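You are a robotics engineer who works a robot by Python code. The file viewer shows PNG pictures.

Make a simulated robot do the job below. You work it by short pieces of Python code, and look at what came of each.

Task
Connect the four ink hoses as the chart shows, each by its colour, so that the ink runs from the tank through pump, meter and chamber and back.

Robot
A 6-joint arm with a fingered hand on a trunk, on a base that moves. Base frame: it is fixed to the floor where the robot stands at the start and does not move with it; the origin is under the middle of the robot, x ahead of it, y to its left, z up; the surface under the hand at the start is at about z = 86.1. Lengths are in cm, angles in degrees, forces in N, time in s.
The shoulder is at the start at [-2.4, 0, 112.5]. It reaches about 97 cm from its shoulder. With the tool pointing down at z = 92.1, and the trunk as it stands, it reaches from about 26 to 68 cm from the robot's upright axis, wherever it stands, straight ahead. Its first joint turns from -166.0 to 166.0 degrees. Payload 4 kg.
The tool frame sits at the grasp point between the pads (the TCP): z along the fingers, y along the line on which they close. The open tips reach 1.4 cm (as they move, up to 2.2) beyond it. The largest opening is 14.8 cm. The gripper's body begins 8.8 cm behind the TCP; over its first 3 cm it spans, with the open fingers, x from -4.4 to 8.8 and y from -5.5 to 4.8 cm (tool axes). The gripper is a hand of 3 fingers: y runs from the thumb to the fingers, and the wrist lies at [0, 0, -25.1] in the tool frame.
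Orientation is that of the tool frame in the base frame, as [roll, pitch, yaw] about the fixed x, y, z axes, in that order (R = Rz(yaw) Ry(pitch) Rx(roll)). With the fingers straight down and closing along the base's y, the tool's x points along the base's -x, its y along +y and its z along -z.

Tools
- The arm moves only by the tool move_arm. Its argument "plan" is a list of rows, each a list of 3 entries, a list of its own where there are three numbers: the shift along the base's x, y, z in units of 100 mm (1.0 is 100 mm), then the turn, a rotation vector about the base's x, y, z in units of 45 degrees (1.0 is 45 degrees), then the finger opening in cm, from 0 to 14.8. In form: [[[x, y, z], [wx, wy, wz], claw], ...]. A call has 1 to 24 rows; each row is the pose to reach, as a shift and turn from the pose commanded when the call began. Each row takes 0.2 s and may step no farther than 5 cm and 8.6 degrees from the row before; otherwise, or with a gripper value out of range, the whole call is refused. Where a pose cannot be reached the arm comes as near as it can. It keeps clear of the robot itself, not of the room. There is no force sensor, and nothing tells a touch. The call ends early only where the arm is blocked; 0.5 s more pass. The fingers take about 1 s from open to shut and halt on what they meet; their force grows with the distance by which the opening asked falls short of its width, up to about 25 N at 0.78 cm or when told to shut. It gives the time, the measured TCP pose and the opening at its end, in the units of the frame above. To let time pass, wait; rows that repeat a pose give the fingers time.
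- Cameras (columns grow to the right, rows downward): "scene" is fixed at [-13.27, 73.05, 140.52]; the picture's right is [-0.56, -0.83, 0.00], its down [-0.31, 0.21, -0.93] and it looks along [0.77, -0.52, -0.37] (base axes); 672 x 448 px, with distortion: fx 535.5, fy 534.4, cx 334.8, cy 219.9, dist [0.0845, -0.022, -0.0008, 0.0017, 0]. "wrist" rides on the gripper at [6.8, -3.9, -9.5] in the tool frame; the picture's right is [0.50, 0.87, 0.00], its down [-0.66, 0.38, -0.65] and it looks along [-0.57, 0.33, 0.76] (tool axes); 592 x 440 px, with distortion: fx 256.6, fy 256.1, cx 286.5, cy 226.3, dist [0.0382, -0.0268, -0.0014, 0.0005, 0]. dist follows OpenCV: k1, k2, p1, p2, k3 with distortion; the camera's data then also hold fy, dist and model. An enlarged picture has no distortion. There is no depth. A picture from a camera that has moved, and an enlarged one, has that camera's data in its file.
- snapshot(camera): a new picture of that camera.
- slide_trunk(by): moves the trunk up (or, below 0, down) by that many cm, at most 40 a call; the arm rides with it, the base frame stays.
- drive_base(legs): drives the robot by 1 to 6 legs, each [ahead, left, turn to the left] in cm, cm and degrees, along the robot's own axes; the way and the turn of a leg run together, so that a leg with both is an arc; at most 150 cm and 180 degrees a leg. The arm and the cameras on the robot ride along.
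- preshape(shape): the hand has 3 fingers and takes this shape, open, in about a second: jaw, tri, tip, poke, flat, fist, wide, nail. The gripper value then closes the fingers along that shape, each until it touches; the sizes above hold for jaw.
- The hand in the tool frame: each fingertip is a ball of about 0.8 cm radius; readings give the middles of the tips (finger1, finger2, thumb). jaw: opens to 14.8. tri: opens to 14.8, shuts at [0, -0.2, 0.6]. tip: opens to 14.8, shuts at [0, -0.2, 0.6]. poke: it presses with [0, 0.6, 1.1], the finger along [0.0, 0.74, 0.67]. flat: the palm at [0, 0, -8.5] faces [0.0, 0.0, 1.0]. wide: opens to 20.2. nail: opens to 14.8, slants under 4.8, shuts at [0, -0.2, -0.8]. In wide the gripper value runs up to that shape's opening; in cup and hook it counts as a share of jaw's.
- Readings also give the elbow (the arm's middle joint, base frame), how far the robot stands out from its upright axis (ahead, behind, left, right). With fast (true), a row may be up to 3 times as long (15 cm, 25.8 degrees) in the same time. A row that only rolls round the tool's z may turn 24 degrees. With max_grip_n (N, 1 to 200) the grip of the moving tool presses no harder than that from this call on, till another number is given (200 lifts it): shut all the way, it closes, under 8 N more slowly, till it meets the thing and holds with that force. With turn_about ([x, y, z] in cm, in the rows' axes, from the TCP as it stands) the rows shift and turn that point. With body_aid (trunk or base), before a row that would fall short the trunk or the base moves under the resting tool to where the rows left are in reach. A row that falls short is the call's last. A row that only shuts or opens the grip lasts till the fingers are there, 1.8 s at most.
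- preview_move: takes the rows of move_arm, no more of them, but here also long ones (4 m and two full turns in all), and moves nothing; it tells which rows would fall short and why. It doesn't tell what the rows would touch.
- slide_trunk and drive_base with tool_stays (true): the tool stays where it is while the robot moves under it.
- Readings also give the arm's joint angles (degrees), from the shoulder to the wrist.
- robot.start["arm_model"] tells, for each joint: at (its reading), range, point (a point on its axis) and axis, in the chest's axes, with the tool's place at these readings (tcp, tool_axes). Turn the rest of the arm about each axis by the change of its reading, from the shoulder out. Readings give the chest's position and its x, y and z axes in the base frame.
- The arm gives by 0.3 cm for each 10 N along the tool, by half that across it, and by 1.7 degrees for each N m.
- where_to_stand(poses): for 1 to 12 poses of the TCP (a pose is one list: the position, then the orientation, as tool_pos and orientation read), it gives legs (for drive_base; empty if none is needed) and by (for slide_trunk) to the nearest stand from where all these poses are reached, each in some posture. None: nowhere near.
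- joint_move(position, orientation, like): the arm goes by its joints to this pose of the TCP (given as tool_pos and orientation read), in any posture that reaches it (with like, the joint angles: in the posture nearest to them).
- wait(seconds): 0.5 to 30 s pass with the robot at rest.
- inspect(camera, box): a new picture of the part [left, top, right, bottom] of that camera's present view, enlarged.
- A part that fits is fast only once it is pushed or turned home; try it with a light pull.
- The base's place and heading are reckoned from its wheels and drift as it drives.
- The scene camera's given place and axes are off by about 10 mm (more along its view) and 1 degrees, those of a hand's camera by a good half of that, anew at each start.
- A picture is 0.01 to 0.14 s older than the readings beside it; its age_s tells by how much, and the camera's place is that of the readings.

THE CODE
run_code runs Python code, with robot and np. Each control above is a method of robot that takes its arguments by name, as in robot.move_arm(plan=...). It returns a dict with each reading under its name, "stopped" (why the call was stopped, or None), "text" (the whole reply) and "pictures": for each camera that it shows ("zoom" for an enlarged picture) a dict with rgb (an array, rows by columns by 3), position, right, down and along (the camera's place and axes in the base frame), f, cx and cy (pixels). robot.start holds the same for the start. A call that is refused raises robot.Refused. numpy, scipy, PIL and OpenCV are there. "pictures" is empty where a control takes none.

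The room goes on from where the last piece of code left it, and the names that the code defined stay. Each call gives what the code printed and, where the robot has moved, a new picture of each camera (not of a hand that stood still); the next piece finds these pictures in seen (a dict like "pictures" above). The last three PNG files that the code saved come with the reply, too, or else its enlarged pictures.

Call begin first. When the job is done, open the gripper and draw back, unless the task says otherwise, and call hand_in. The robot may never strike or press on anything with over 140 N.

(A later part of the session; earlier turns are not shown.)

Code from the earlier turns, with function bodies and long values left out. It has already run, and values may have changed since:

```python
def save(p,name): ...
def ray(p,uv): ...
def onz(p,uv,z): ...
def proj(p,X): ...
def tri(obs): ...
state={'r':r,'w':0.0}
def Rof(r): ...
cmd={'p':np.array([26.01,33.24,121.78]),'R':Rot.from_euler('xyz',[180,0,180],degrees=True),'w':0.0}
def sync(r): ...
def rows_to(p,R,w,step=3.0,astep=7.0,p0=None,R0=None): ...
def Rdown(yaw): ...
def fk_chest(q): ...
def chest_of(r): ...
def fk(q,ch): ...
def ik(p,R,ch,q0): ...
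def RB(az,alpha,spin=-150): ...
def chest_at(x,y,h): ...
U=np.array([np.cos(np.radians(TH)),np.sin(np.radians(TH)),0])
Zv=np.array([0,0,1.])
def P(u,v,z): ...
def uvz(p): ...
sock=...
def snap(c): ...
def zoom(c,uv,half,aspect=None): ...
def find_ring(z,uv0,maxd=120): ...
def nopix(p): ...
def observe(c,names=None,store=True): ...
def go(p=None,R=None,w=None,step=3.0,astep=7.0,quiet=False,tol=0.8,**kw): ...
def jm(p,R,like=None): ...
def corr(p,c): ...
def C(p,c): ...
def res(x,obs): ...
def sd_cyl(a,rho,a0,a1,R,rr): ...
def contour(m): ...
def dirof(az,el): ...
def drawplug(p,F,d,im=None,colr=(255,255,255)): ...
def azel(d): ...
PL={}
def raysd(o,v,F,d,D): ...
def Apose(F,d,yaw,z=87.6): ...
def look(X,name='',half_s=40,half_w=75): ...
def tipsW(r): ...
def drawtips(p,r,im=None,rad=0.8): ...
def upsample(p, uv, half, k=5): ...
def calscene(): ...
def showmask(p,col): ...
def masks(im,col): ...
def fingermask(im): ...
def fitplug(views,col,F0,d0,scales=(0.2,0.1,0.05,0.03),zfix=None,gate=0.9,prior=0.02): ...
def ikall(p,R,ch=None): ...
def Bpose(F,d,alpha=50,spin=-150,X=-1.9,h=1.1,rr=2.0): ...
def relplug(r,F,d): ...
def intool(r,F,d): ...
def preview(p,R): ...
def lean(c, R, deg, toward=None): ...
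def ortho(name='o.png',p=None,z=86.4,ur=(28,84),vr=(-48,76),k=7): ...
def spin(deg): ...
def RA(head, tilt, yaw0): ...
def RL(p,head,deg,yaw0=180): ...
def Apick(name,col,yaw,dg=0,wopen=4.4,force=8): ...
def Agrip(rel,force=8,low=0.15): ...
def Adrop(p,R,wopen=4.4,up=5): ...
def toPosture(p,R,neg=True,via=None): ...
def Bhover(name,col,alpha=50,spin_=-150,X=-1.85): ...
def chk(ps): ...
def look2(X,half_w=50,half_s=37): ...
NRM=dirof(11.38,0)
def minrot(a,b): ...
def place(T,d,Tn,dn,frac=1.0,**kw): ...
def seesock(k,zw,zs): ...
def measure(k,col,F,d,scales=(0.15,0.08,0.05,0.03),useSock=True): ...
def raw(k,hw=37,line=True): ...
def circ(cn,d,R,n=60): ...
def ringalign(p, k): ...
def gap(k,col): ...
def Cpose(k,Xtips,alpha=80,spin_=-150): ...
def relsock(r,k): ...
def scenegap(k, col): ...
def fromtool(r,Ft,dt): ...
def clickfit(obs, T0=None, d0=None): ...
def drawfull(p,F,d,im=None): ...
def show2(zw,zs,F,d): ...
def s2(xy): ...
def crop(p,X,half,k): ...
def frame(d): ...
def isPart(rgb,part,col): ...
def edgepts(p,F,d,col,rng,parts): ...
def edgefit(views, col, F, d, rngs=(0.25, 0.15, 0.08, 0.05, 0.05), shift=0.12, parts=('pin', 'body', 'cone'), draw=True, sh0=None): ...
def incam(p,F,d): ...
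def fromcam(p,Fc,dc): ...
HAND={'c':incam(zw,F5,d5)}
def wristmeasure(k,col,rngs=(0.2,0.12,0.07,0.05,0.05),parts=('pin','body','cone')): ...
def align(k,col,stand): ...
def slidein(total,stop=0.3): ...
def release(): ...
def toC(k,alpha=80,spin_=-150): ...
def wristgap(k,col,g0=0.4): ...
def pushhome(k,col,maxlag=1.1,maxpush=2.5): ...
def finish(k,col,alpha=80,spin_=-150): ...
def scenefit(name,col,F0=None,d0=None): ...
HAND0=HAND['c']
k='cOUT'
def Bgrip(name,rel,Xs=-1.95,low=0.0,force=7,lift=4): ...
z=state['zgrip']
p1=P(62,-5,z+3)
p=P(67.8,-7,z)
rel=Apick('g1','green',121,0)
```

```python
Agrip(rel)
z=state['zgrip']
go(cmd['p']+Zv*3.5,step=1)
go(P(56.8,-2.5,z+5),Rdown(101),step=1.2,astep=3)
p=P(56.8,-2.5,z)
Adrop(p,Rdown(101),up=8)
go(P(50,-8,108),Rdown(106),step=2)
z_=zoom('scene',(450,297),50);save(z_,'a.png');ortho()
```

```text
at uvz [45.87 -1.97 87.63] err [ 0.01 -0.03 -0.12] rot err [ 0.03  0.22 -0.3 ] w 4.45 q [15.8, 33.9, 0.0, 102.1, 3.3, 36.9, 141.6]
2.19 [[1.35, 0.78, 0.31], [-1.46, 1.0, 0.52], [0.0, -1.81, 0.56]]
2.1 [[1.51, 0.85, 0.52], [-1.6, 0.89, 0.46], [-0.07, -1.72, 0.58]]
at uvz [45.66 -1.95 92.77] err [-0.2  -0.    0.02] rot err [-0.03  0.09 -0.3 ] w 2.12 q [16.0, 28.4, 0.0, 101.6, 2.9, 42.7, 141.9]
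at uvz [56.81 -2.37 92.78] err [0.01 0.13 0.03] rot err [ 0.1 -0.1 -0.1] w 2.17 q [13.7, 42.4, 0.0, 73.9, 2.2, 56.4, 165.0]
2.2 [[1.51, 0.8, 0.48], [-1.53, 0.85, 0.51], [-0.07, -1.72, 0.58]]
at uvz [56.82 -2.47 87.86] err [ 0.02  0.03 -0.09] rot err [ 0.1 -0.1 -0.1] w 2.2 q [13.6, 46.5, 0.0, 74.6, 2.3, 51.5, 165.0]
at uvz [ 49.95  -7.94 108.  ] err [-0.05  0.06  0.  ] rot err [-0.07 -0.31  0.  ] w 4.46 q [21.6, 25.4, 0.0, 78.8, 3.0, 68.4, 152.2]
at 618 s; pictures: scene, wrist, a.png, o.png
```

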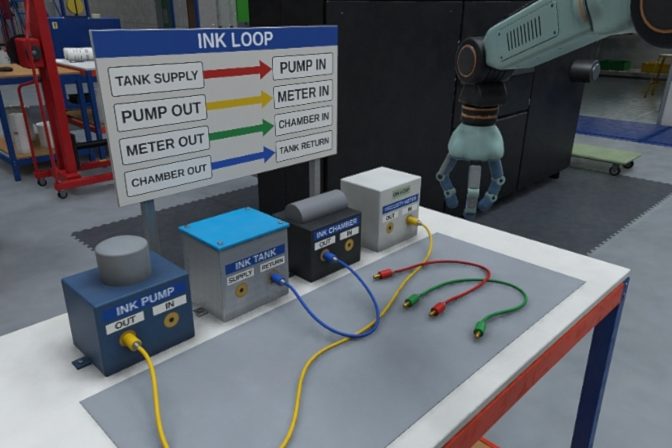

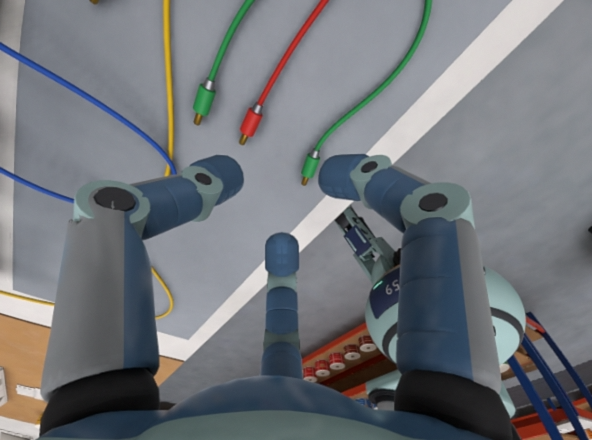

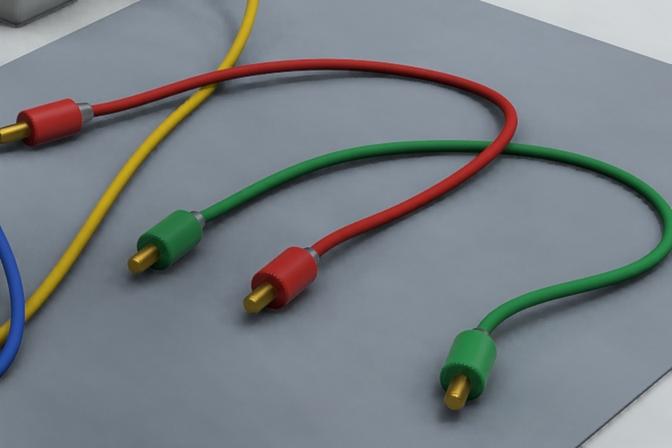

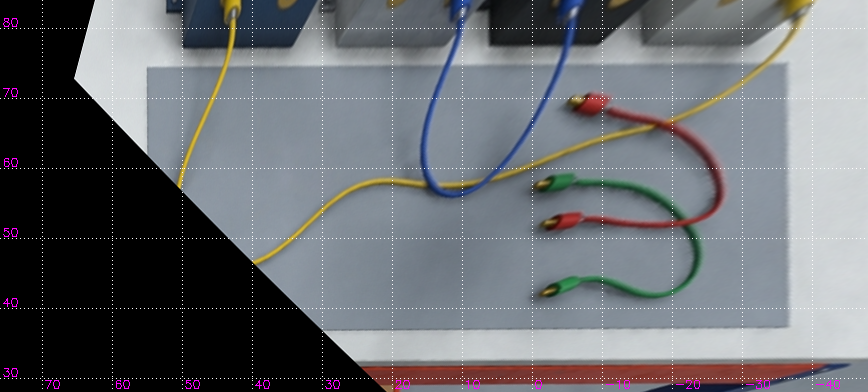

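```python
scenefit('r2','red')
rel=Apick('r2','red',106,0)
Agrip(rel)
z=state['zgrip']
go(P(49,4,z+7),Rdown(109),step=1.5)
go(P(44,17,z+7),Rdown(114),step=1.5);save(snap('scene'),'a.png')
p=P(41.5,26,z)
Adrop(p,Rdown(118),up=8)
go(P(50,5,106),Rdown(112),step=2);ortho()
```

```text
r2 [51.62 -2.15 86.98] (106.8, -0.5) (219, 0.024)
at uvz [51.27 -3.51 90.15] err [-0.04  0.02 -0.07] rot err [-0.11  0.09 -0.  ] w 4.46 q [16.0, 37.7, 0.0, 88.5, 2.7, 46.5, 157.0]
[51.64 -2.04 86.98] (107.0, -0.0) (230, 0.016)
[[-4.05  2.03  2.54]
 [ 1.24  1.88  2.58]
 [-1.46 -2.47  2.56]]
at uvz [51.31 -3.71 87.97] err [ 0.   -0.18  0.14] rot err [-0.11  0.09 -0.  ] w 4.46 q [15.9, 39.9, 0.0, 88.7, 2.8, 44.0, 157.0]
2.3 [[1.22, 0.81, 0.35], [-1.4, 0.94, 0.55], [0.09, -2.01, 0.58]]
2.37 [[1.25, 0.76, 0.41], [-1.4, 0.94, 0.55], [0.09, -2.01, 0.58]]
at uvz [49.09  4.14 94.82] err [ 0.09  0.14 -0.01] rot err [-0.11  0.09  0.1 ] w 2.41 q [8.7, 28.4, 0.0, 97.0, 1.5, 47.1, 162.0]
at uvz [43.88 16.96 94.93] err [-0.12 -0.04  0.1 ] rot err [0.8  0.09 0.4 ] w 2.41 q [-5.8, 21.9, 0.0, 109.0, 0.0, 41.4, 172.0]
STOPPED/SHORT None
time_s: 629.4
tool_pos: [39.16, 26.45, 93.77]
orientation: [180.0, 1.3, -64.6]
width: 2.41
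shape: tip
fingertips: [[1.44, 0.8, 0.53], [-1.43, 0.82, 0.54], [0.12, -1.86, 0.47]]
joint angles: [-7.4, 23.1, 0.0, 109.5, 0.4, 40.2, 172.5]
elbow: [16.16, 17.61, 142.86]
out of reach, approached as far as the arm can: row 2 (row 2: joint 6 at its end (1 is at the shoulder); short by 0.9 cm and 1.0 degrees)
joints allow a turn about the tool's z of: [0.0, -340.0]
trunk travel left (down, up): [-27.5, 4.2]
robot x, y, heading: [-3.26, 11.88, 10.7]
stands out: [52.4, 27.8, 33.7, 26.0]
chest position: [-8.46, 10.86, 112.8]
chest axes: [[0.9737, 0.1853, -0.1324], [-0.1869, 0.9824, 0.0], [0.1301, 0.0247, 0.9912]]
Traceback (most recent call last):
  File "code109", line 9, in <module>
    Adrop(p,Rdown(118),up=8)
    ~~~~~^^^^^^^^^^^^^^^^^^^
  File "code42", line 9, in Adrop
    r=go(p+[0,0,1.2],R,step=1.5,astep=4,quiet=True); print(r['width'],r['fingertips'])
  File "code9", line 17, in go
    if not ok: raise RuntimeError('move short')
               ^^^^^^^^^^^^^^^^^^^^^^^^^^^^^^^^
RuntimeError: move short
at 629 s; pictures: scene, wrist, w.png, s.png, a.png
```

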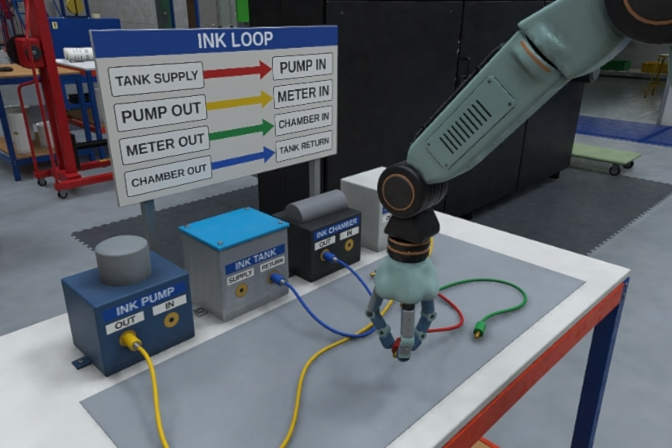

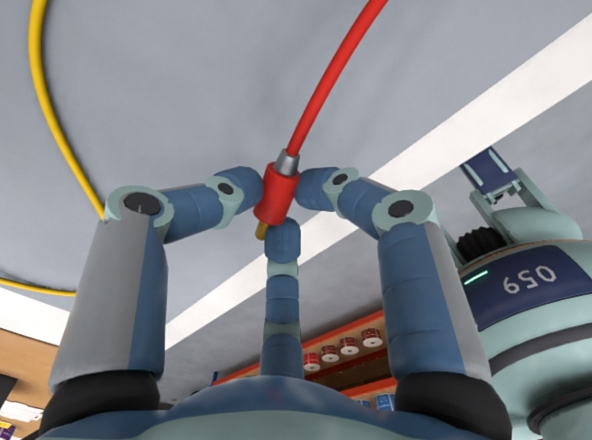

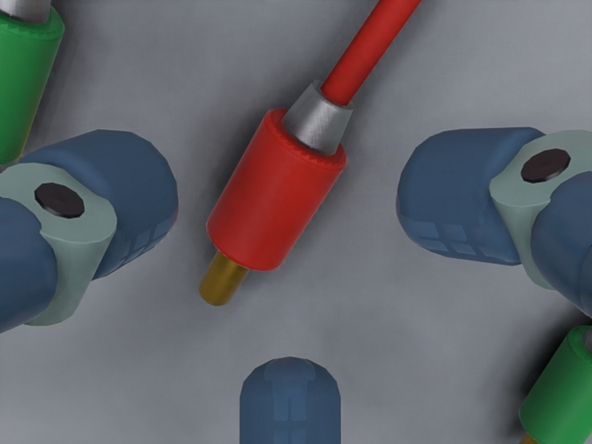

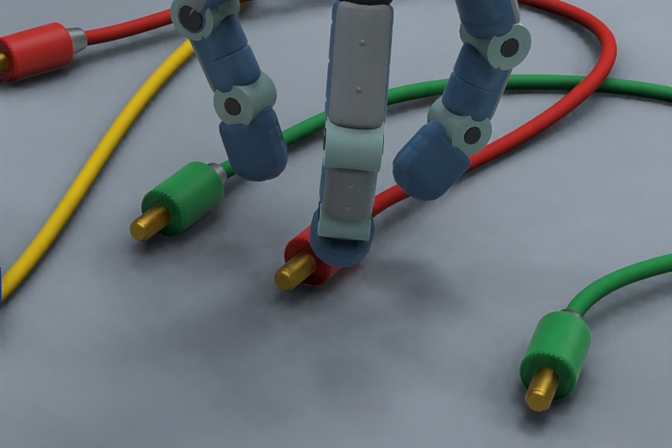

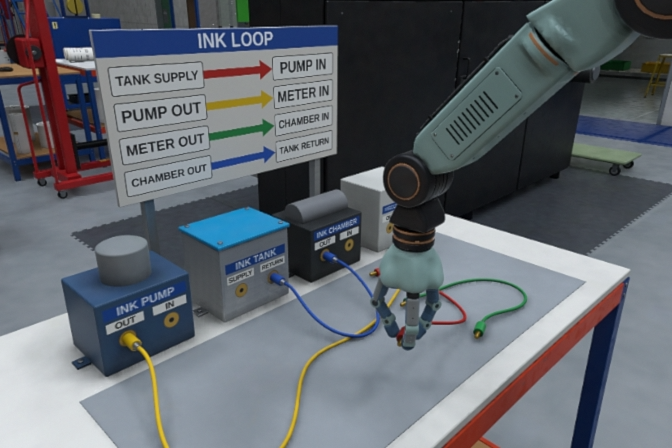

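```python
go(P(43.5,19,93.5),Rdown(124),step=1.5)
p=P(42,26,z)
Adrop(p,Rdown(129),up=8)
go(P(50,5,106),Rdown(115),step=2);ortho()
```

```text
at uvz [43.56 18.98 93.61] err [ 0.06 -0.02  0.11] rot err [ 0.08 -0.18  0.1 ] w 2.41 q [-8.7, 23.2, 0.0, 109.8, -1.8, 39.3, 166.6]
2.29 [[1.44, 0.8, 0.53], [-1.43, 0.82, 0.54], [0.12, -1.86, 0.47]]
at uvz [42.11 26.17 87.93] err [ 0.11  0.17 -0.1 ] rot err [-0.04 -0.36  0.1 ] w 2.29 q [-17.4, 29.7, 0.0, 110.4, -4.4, 32.4, 172.8]
at uvz [ 50.05   5.05 106.03] err [0.05 0.05 0.03] rot err [ 0.17 -0.27  0.2 ] w 4.47 q [7.9, 21.2, 0.0, 88.6, 1.4, 62.6, 157.1]
at 639 s; pictures: scene, wrist, o.png
```

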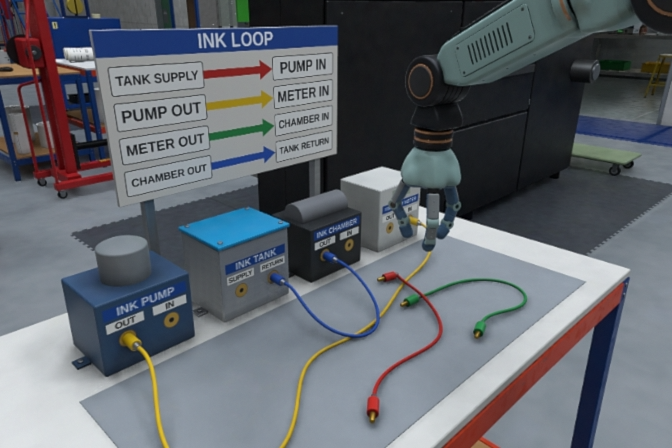

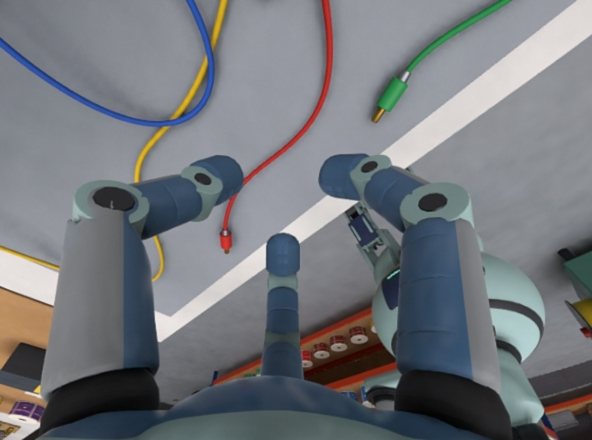

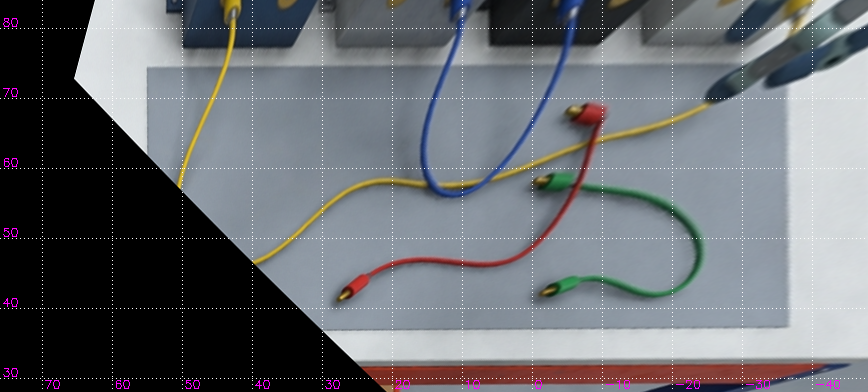

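```python
Sc=C(snap('scene'),'scene');g=onz(Sc,[(384,278),(395,275)],86.98);d_=g[0]-g[1];d_/=np.linalg.norm(d_)
scenefit('r1','red',g[0],d_)
yaw=azel(PL['r1'][1])[0]-180
spin(-100);spin(-100)
go(P(60,-6,102),RL(P(60,-6,102),yaw,4,0),step=2)
rel=Apick('r1','red',yaw,4)
```

```text
r1 [67.14 -5.66 86.98] (86.7, -0.3) (217, 0.018)
[7.8, 21.2, 0.0, 88.5, 1.1, 62.7, 57.5]
[7.9, 21.5, 0.0, 88.1, 1.2, 63.2, -42.6]
at uvz [ 59.97  -6.01 101.99] err [-0.03 -0.01 -0.01] rot err [ 0.21  0.15 -0.19] w 4.47 q [16.4, 40.7, 0.0, 61.1, 2.5, 67.1, -2.9]
at uvz [67.24 -6.97 90.03] err [ 0.03  0.11 -0.19] rot err [ 0.11 -0.03  0.1 ] w 4.47 q [15.2, 66.1, 0.0, 30.1, 2.1, 72.6, -1.5]
[67.14 -5.71 86.99] (87.3, -0.2) (226, 0.019)
[[ 1.32 -1.91  2.49]
 [-3.78 -1.93  2.53]
 [-1.2   2.56  2.37]]
at 647 s; pictures: scene, wrist, r1.png, w.png, s.png
```

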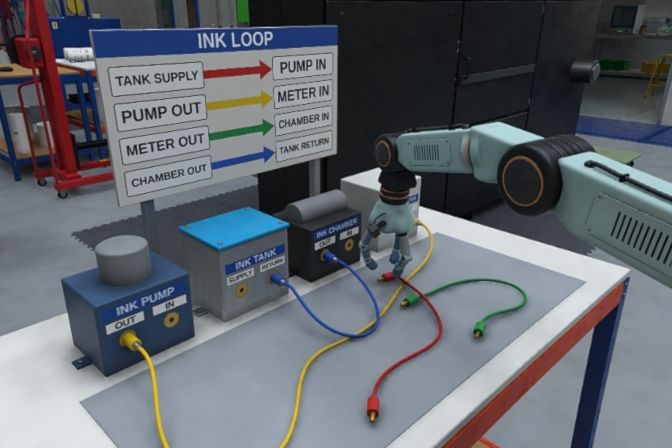

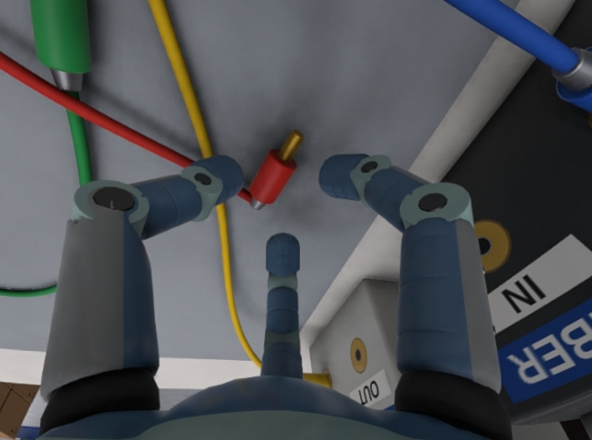

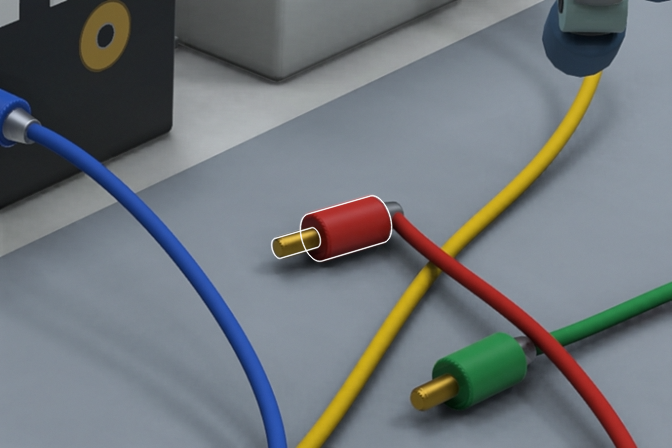

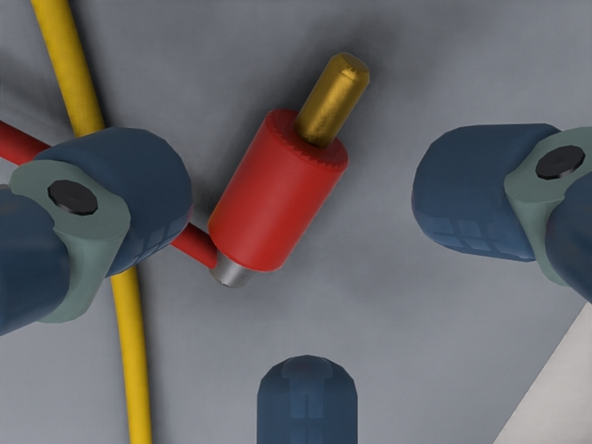

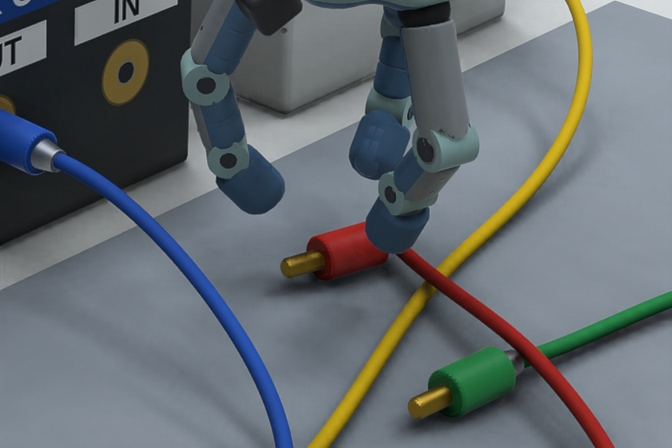

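```python
import inspect as _i
print(rel); print(cmd); print(PL)
a=robot.snapshot(camera='wrist'); b=robot.snapshot(camera='scene')
from PIL import Image
Image.fromarray(a['pictures']['wrist']['rgb']).save('w.png'); Image.fromarray(b['pictures']['scene']['rgb']).save('s.png')
```

```text
[[ 1.32 -1.91  2.49]
 [-3.78 -1.93  2.53]
 [-1.2   2.56  2.37]]
{'p': array([67.32,  5.88, 90.22]), 'R': Rotation.from_matrix(array([[ 0.06,  1.  ,  0.07],
                            [ 1.  , -0.06, -0.01],
                            [-0.  ,  0.07, -1.  ]])), 'w': 4.4}
{'b1': (array([71.17, 15.58, 86.98]), array([ 1.  , -0.02,  0.  ])), 'b2': (array([46.37, 24.51, 86.98]), array([ 0.42, -0.91,  0.  ])), 'y1': (array([63.78, 29.21, 86.98]), array([ 0.38, -0.92, -0.  ])), 'y2': (array([68.52, -0.51, 86.98]), array([ 0.54, -0.84, -0.  ])), 'r1': (array([66.99,  7.2 , 86.99]), array([ 0.05,  1.  , -0.  ])), 'r2': (array([51.08,  7.85, 86.98]), array([-0.29,  0.96, -0.  ])), 'g1': (array([44.91,  8.28, 86.98]), array([-0.52,  0.86,  0.  ])), 'g2': (array([41.67,  6.16, 86.98]), array([-0.52,  0.86, -0.01]))}
at 647 s; pictures: w.png, s.png
```

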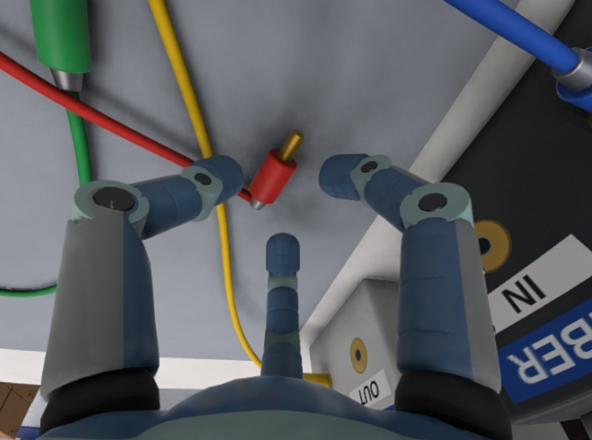

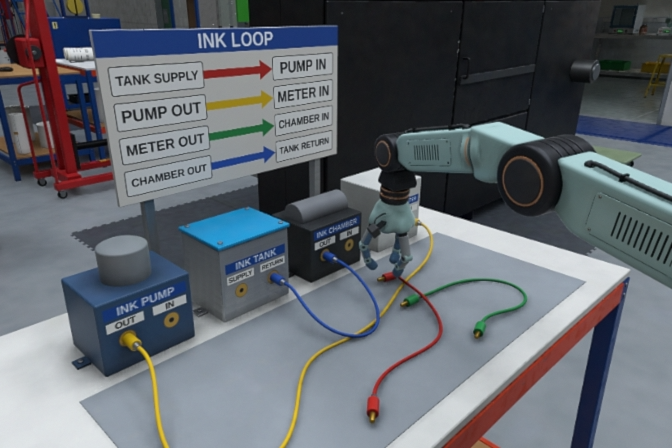

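```python
Agrip(rel)
F,d=PL['r1'];zw,zs=look(F-d+Zv*1.5)
```

```text
at uvz [67.35 -7.03 88.  ] err [ 0.14  0.04 -0.  ] rot err [ 0.11 -0.03  0.1 ] w 4.47 q [15.1, 67.6, 0.0, 30.6, 2.1, 70.5, -1.5]
2.01 [[1.38, 0.97, 0.54], [-1.15, 0.92, 0.57], [0.02, -1.77, 0.64]]
2.0 [[1.49, 0.87, 0.5], [-1.3, 0.83, 0.45], [0.02, -1.77, 0.64]]
at 651 s; pictures: scene, wrist, w.png, s.png
```

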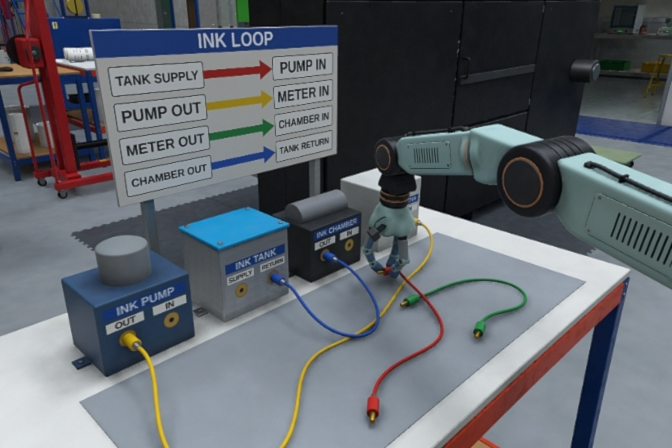

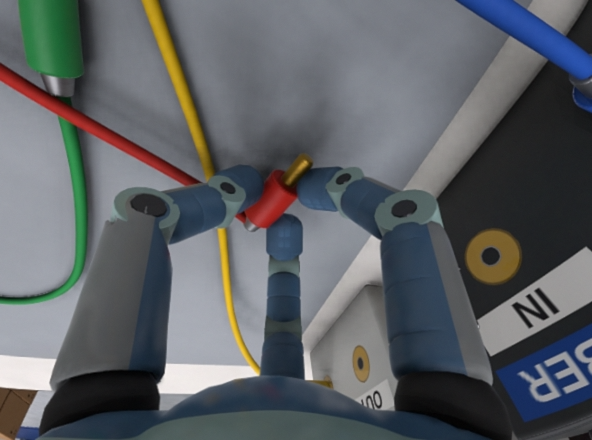

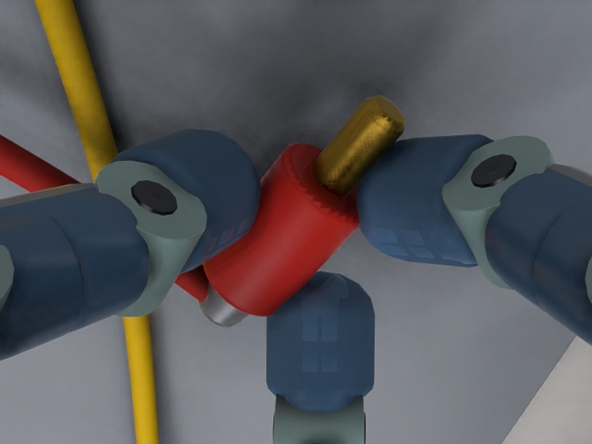

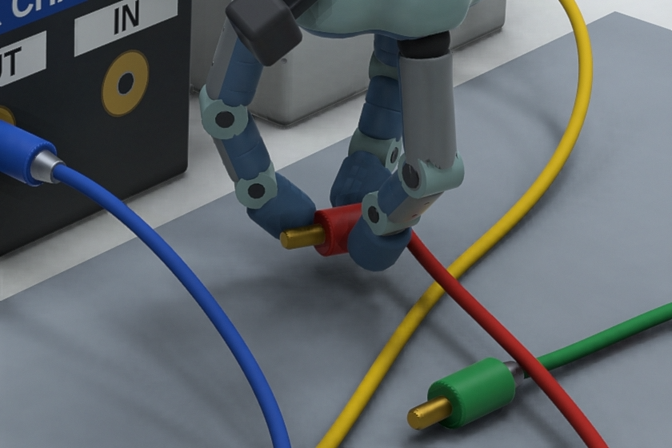

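```python
print(state['zgrip'])
p=P(64,-5,94);r=go(p,RL(p,-93,4,0),step=1.5,quiet=True)
p=P(54,1,98);r=go(p,RL(p,-93,2,0),step=2,quiet=True);print(r['width'],r['fingertips'])
p=P(52,14,98);r=go(p,RL(p,-110,2,0),step=2);print(r['width'],r['fingertips'])
```

```text
88.00115271022153
2.01 [[1.49, 0.87, 0.5], [-1.3, 0.77, 0.52], [0.02, -1.77, 0.64]]
at uvz [52.1  13.96 98.01] err [ 0.1  -0.04  0.01] rot err [0.33 0.13 0.09] w 2.01 q [-2.0, 27.7, 0.0, 91.8, 0.2, 50.9, 32.6]
2.01 [[1.49, 0.87, 0.5], [-1.3, 0.77, 0.52], [0.02, -1.77, 0.64]]
at 656 s; pictures: scene, wrist
```

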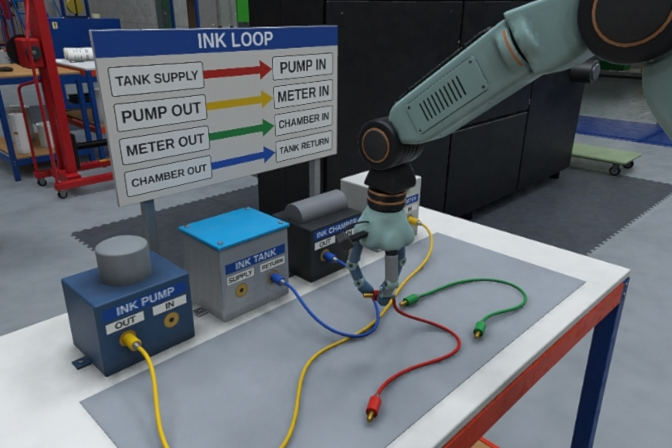

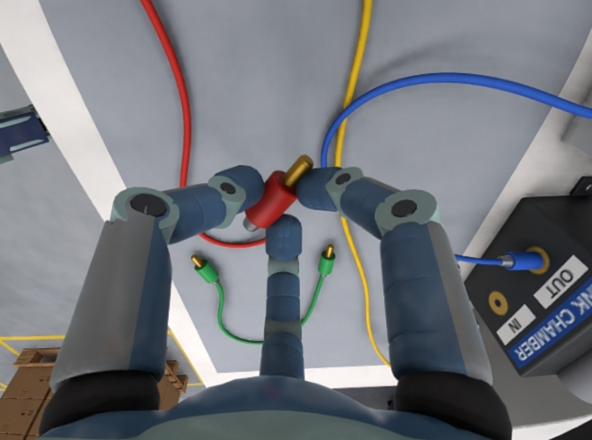

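```python
p=P(58,23,96);r=go(p,RL(p,-135,3,0),step=2,quiet=True);print(r['width'],r['fingertips'])
p=P(63,26.5,92);r=go(p,RL(p,-145,4,0),step=1.5,quiet=True)
p=P(66.5,28.5,89.5);r=go(p,RL(p,-150,4,0),step=1.0);print(r['width'],r['fingertips'])
```

```text
2.04 [[1.5, 0.8, 0.53], [-1.3, 0.77, 0.52], [0.02, -1.77, 0.64]]
at uvz [66.49 28.57 89.47] err [-0.01  0.07 -0.03] rot err [ 0.4  -0.3  -0.09] w 2.0 q [-13.4, 60.8, 0.0, 42.2, -1.6, 65.4, 84.6]
2.0 [[1.5, 0.8, 0.53], [-1.37, 0.78, 0.59], [0.0, -1.79, 0.54]]
at 661 s; pictures: scene, wrist
```

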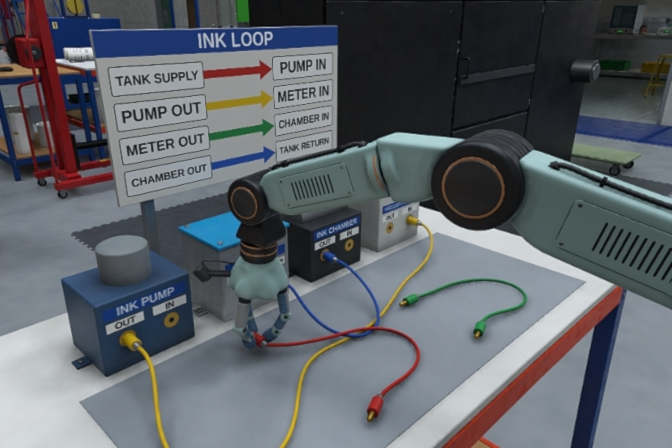

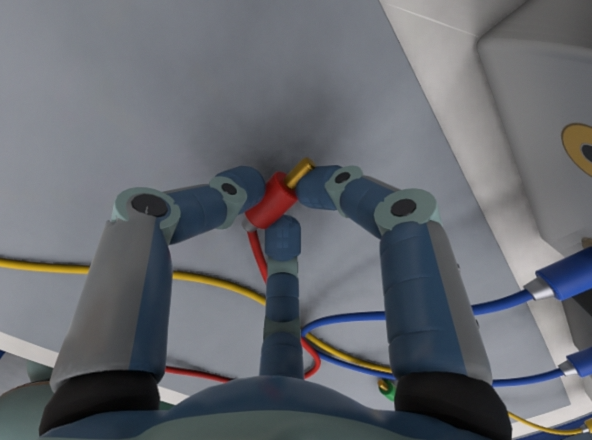

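```python
p=P(66.5,28.5,89.5);Adrop(p,RL(p,-150,4,0),up=6)
p=P(55,12,112);r=go(P(62,22,104),RL(P(62,22,104),-120,2,0),quiet=True);r=go(p,Rdown(-100))
scenefit('r1','red',P(66.5,28.5,86.98)+dirof(30,0)*1.3,dirof(30,0))
Sc=C(snap('scene'),'scene')
F0=onz(Sc,(373,413),86.98);F1=onz(Sc,(375,398),86.98);print(F0,F1)
```

```text
2.0 [[1.5, 0.8, 0.53], [-1.37, 0.78, 0.59], [0.0, -1.79, 0.54]]
at uvz [66.44 28.49 88.27] err [-0.06 -0.01  0.07] rot err [ 0.4  -0.3   0.01] w 2.0 q [-13.4, 61.8, 0.0, 42.2, -1.6, 64.3, 84.6]
at uvz [ 55.06  12.04 112.  ] err [0.06 0.04 0.  ] rot err [ 0.04  0.09 -0.2 ] w 4.46 q [-0.1, 26.0, 0.0, 70.1, 0.0, 76.3, 20.9]
r1 [67.67 28.95 86.98] (20.9, 0.0) (192, 0.017)
[[35.86 34.31 86.98]] [[38.17 32.14 86.98]]
at 670 s; pictures: scene, wrist, r1.png
```

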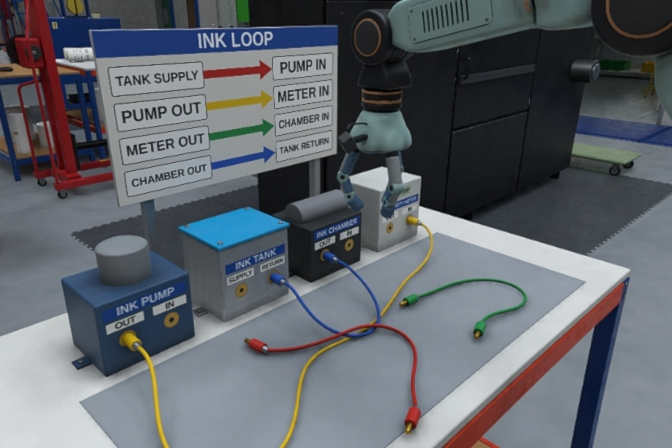

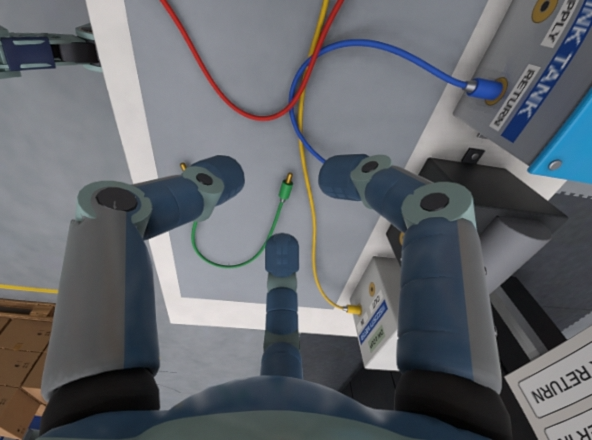

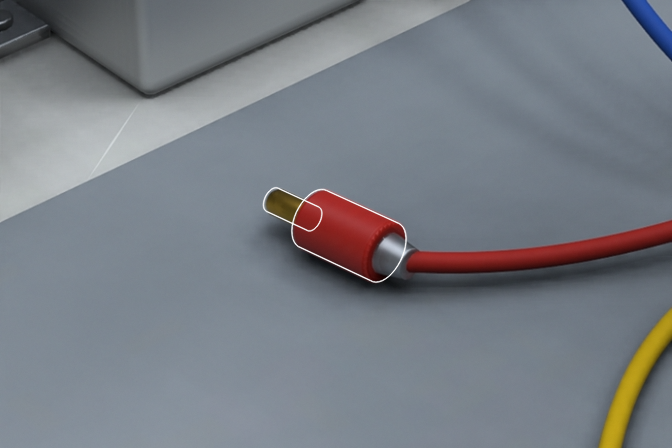

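```python
F0=onz(Sc,(411,426),86.98)[0];F1=onz(Sc,(414,410),86.98)[0];d0=(F0-F1)/np.linalg.norm(F0-F1)
scenefit('r2','red',F0,d0)
robot.wait(seconds=1.0)
scenefit('r2','red')
ortho()
```

```text
r2 [36.71 24.79 86.98] (124.3, -0.5) (255, 0.029)
r2 [36.71 24.79 86.98] (124.4, -0.5) (255, 0.03)
at 671 s; pictures: scene, wrist, r2.png, o.png
```

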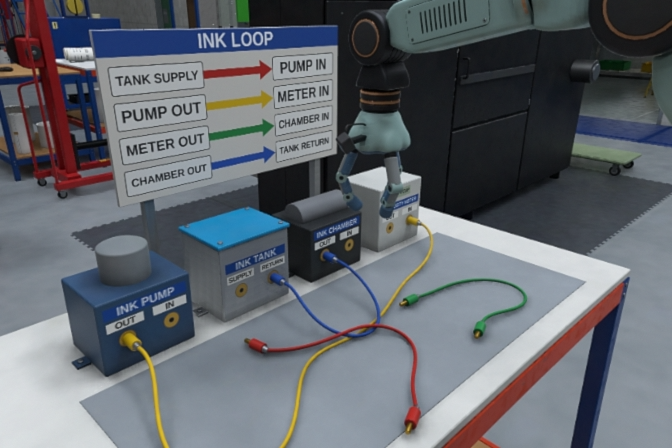

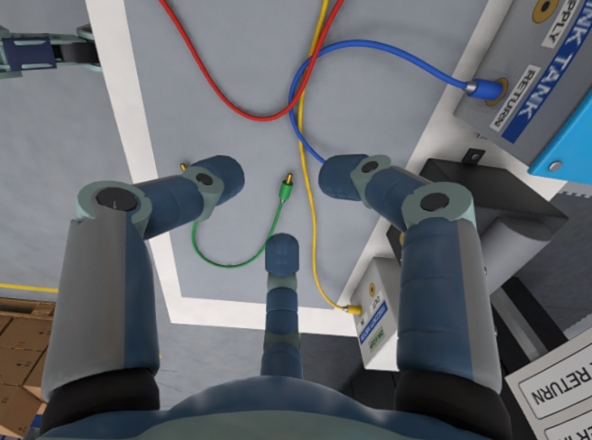

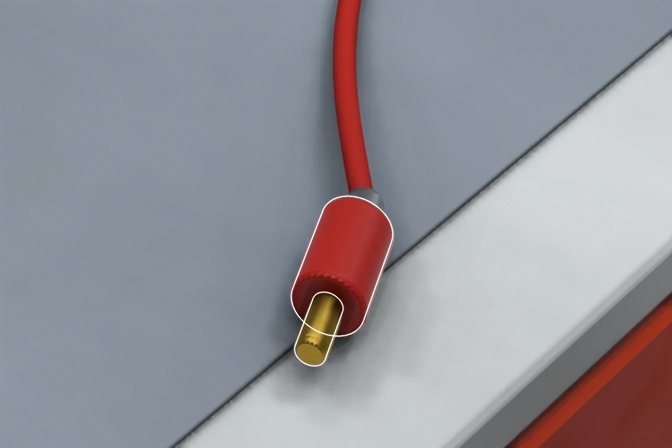

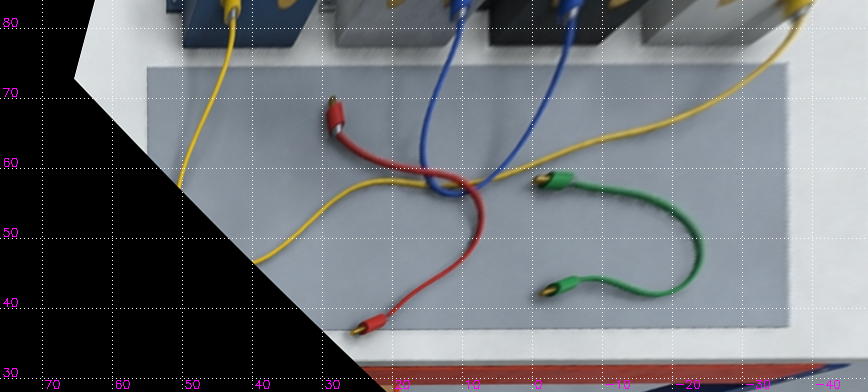

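```python
r=toPosture(P(56,22,112),RB(20.9,48),neg=True)
F,d=PL['r1'];c,R=Bpose(F,d,48,-150,-1.85);chk([(c+[0,0,6],R),(c,R),(P(69,23.8,92.7),RB(11.4,56))])
rel=Bhover('r1','red',alpha=48)
```

```text
[array([  -9.89,    5.99,    0.  ,  116.21,  164.  ,   -2.38, -105.2 ])]
jm at [ 55.99  22.1  111.94] err [-0.01  0.1  -0.06] [-0.02 -0.24 -0.25] [-10.2, 6.2, 0.0, 116.4, 147.5, -1.9, -88.3] None
[66.1  28.68 94.31] [ -12.1    36.98    0.     97.36  164.      8.46 -104.09] 1.82
[66.1  28.68 88.31] [ -11.41   43.9     0.     96.09  164.     14.04 -104.81] 2.17
[69.  23.8 92.7] [  -6.75   41.25    0.     96.17  164.     18.16 -102.08] 3.95
at uvz [66.22 28.75 90.32] err [0.12 0.08 0.01] rot err [-0.06 -0.3  -0.22] w 3.55 q [-14.9, 41.9, 0.0, 97.8, 17.8, -16.2, 44.5]
[67.56 28.96 86.98] (21.1, 0.0) (182, 0.014)
[[ 0.73 -0.02  4.99]
 [-1.79 -2.21  2.04]
 [-1.81  2.24  1.98]]
at 679 s; pictures: scene, wrist, s.png, w.png
```

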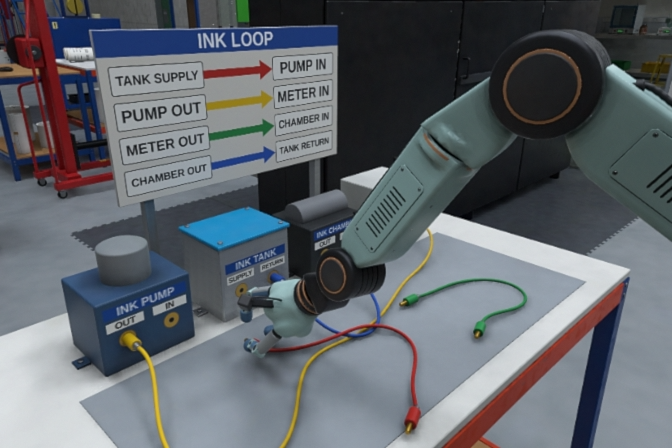

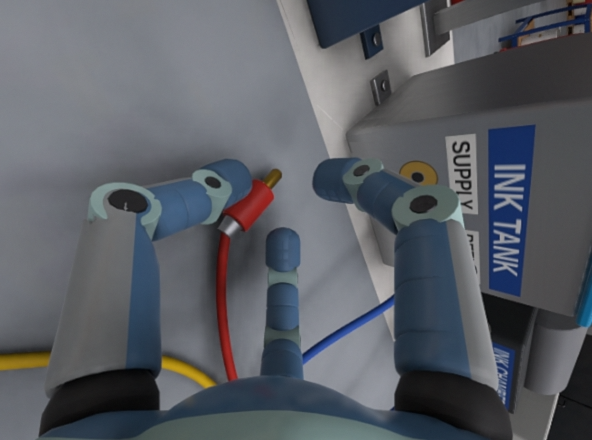

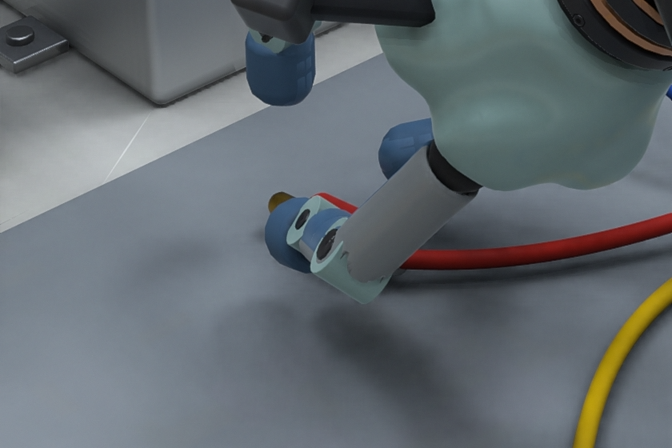

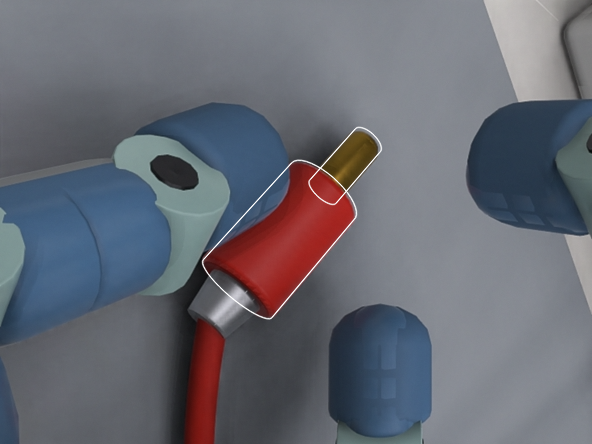

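```python
r=Bgrip('r1',rel)
if r['width']>1.2:
    r=go(P(67.5,25,94),RB(14,54),step=1.5,quiet=True)
    r=go(P(69,23.8,92.7),RB(11.4,56),step=1.0);print(r['width'],r['fingertips'])
    robot.wait(seconds=0.5)
    zw,zs=look2(cmd['p']+U,half_w=50);F,d=fromcam(zw,*HAND0);show2(zw,zs,F,d)
```

```text
at uvz [66.04 28.79 88.62] err [0.08 0.16 0.32] rot err [-0.03 -0.42 -0.28] w 3.55 q [-14.9, 44.0, 0.0, 97.7, 15.8, -18.2, 46.8]
[[ 0.58  0.05  3.27]
 [-1.93 -2.13  0.32]
 [-1.98  2.24  0.35]]
at uvz [65.89 28.88 88.26] err [-0.06  0.24  0.21] rot err [ 0.27 -0.37 -0.19] w 2.21 q [-14.9, 44.3, 0.0, 97.6, 15.3, -18.3, 47.3]
1.6 [[-0.29  0.06  1.6 ]
 [-1.65 -1.49  0.19]
 [-1.65  1.62  0.07]] [[1.0, 0.51, 0.62], [-1.47, 0.88, 0.55], [-0.01, -1.86, 0.62]]
1.59 [[0.52, 0.27, 0.3], [-1.3, 0.82, 0.61], [0.03, -1.57, 0.55]]
at uvz [69.21 23.96 92.69] err [ 0.21  0.16 -0.01] rot err [ 0.08 -0.22 -0.02] w 1.48 q [-12.9, 42.3, 0.0, 97.6, 26.6, -25.6, 41.2]
1.48 [[0.55, 0.32, 0.42], [-1.3, 0.82, 0.61], [0.03, -1.57, 0.55]]
at 686 s; pictures: scene, wrist, w.png, s.png
```

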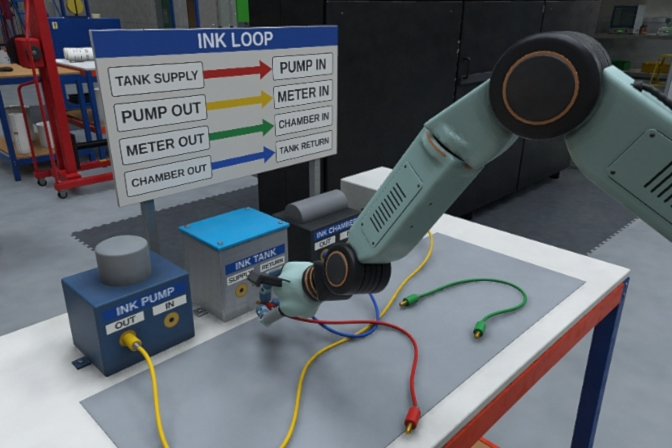

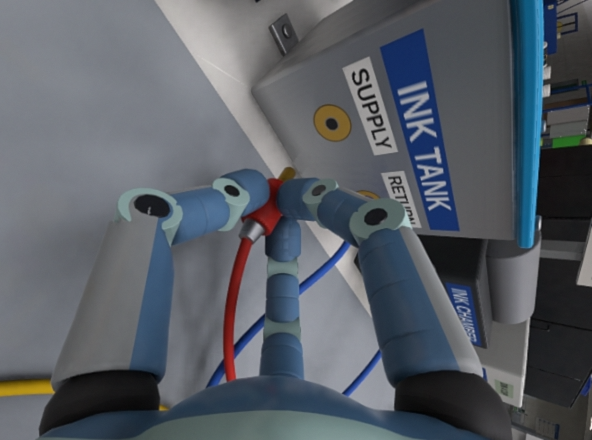

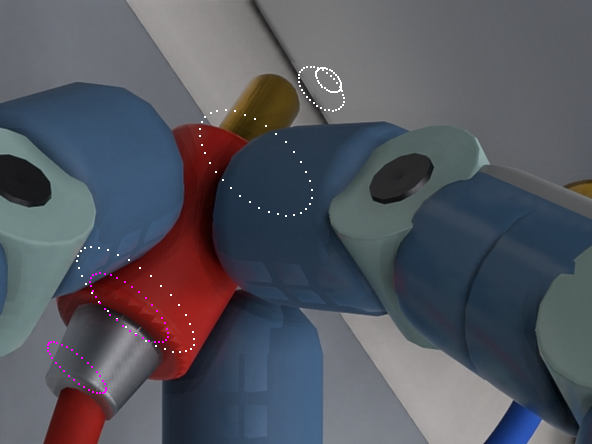

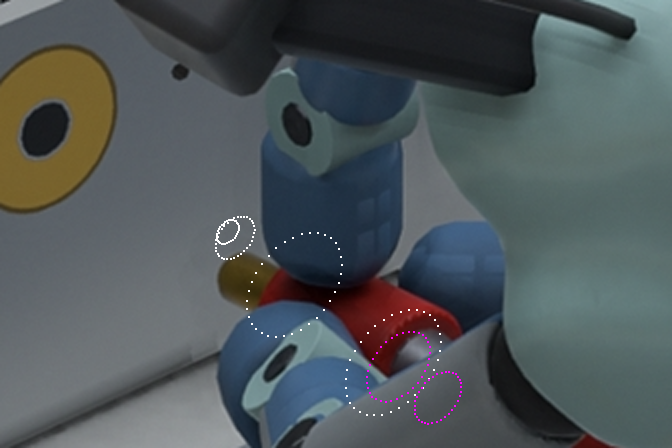

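```python
F5,d5=clickfit([(zw,(277,90),(80,396)),(zs,s2((232,272)),None)],F+1.61*d,d)
print(uvz(F5),azel(d5))
F5,d5=edgefit([zw,zs],'red',F5,d5,rngs=(0.15,0.1,0.08,0.05,0.05))
print(uvz(F5),azel(d5));show2(zw,zs,F5,d5)
```

```text
click [72.1  24.23 91.3 ] (9.4, -7.3) [-0.   -0.01  0.   -0.    0.01  0.  ]
[70.5  24.28 91.5 ] (9.4, -7.3)
edgefit F [70.67 24.09 91.22] (11.5, -4.0) n [84, 51] shift [0.01 0.04] sd deg [0.52 0.32] rms 0.009
[70.67 24.09 91.22] (11.5, -4.0)
at 686 s; pictures: g.png, w.png, s.png
```

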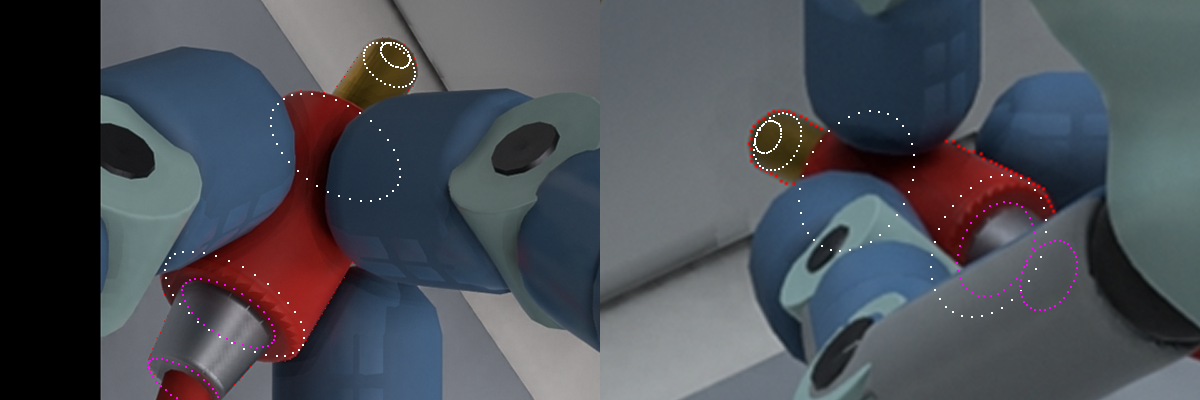

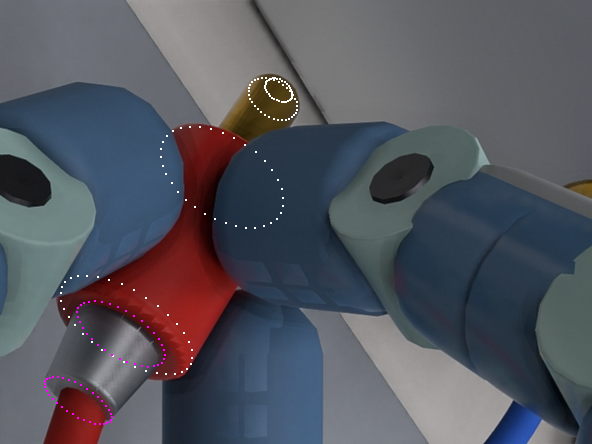

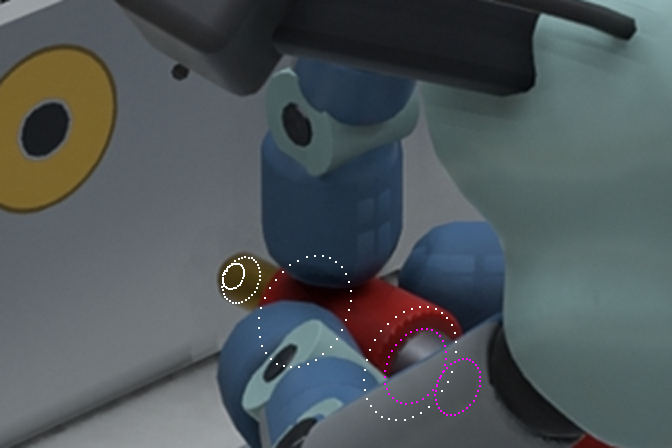

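```python
k='tSUP';col='red'
HAND['c']=incam(zw,F5,d5)
place(F5+1.62*d5,d5,sock[k]-NRM*2.6,NRM)
T,d,S=wristmeasure(k,col)
place(T,d,S-NRM*0.35,NRM,step=0.5);raw(k)
```

```text
at uvz [71.52 23.51 92.85] err [0.04 0.03 0.06] rot err [ 0.31 -0.28 -0.11] w 1.49 q [-12.1, 45.4, 0.0, 93.7, 22.7, -28.6, 44.5]
edgefit F [73.18 23.82 91.62] (12.1, 0.9) n [75] shift [] sd deg [0.67 0.39] rms 0.007
  moved in hand [ 0.05 -0.   -0.03] 1.1
  sock off [ 0.01  0.04 -0.02]
  tip-sock [-2.68  0.03  0.23] (12.1, 0.9)
at uvz [73.87 23.52 92.72] err [0.05 0.02 0.1 ] rot err [ 0.41 -0.33 -0.26] w 1.5 q [-11.9, 47.8, 0.0, 87.7, 27.9, -24.7, 39.6]
at 689 s; pictures: scene, wrist, g.png, w.png, s.png
```

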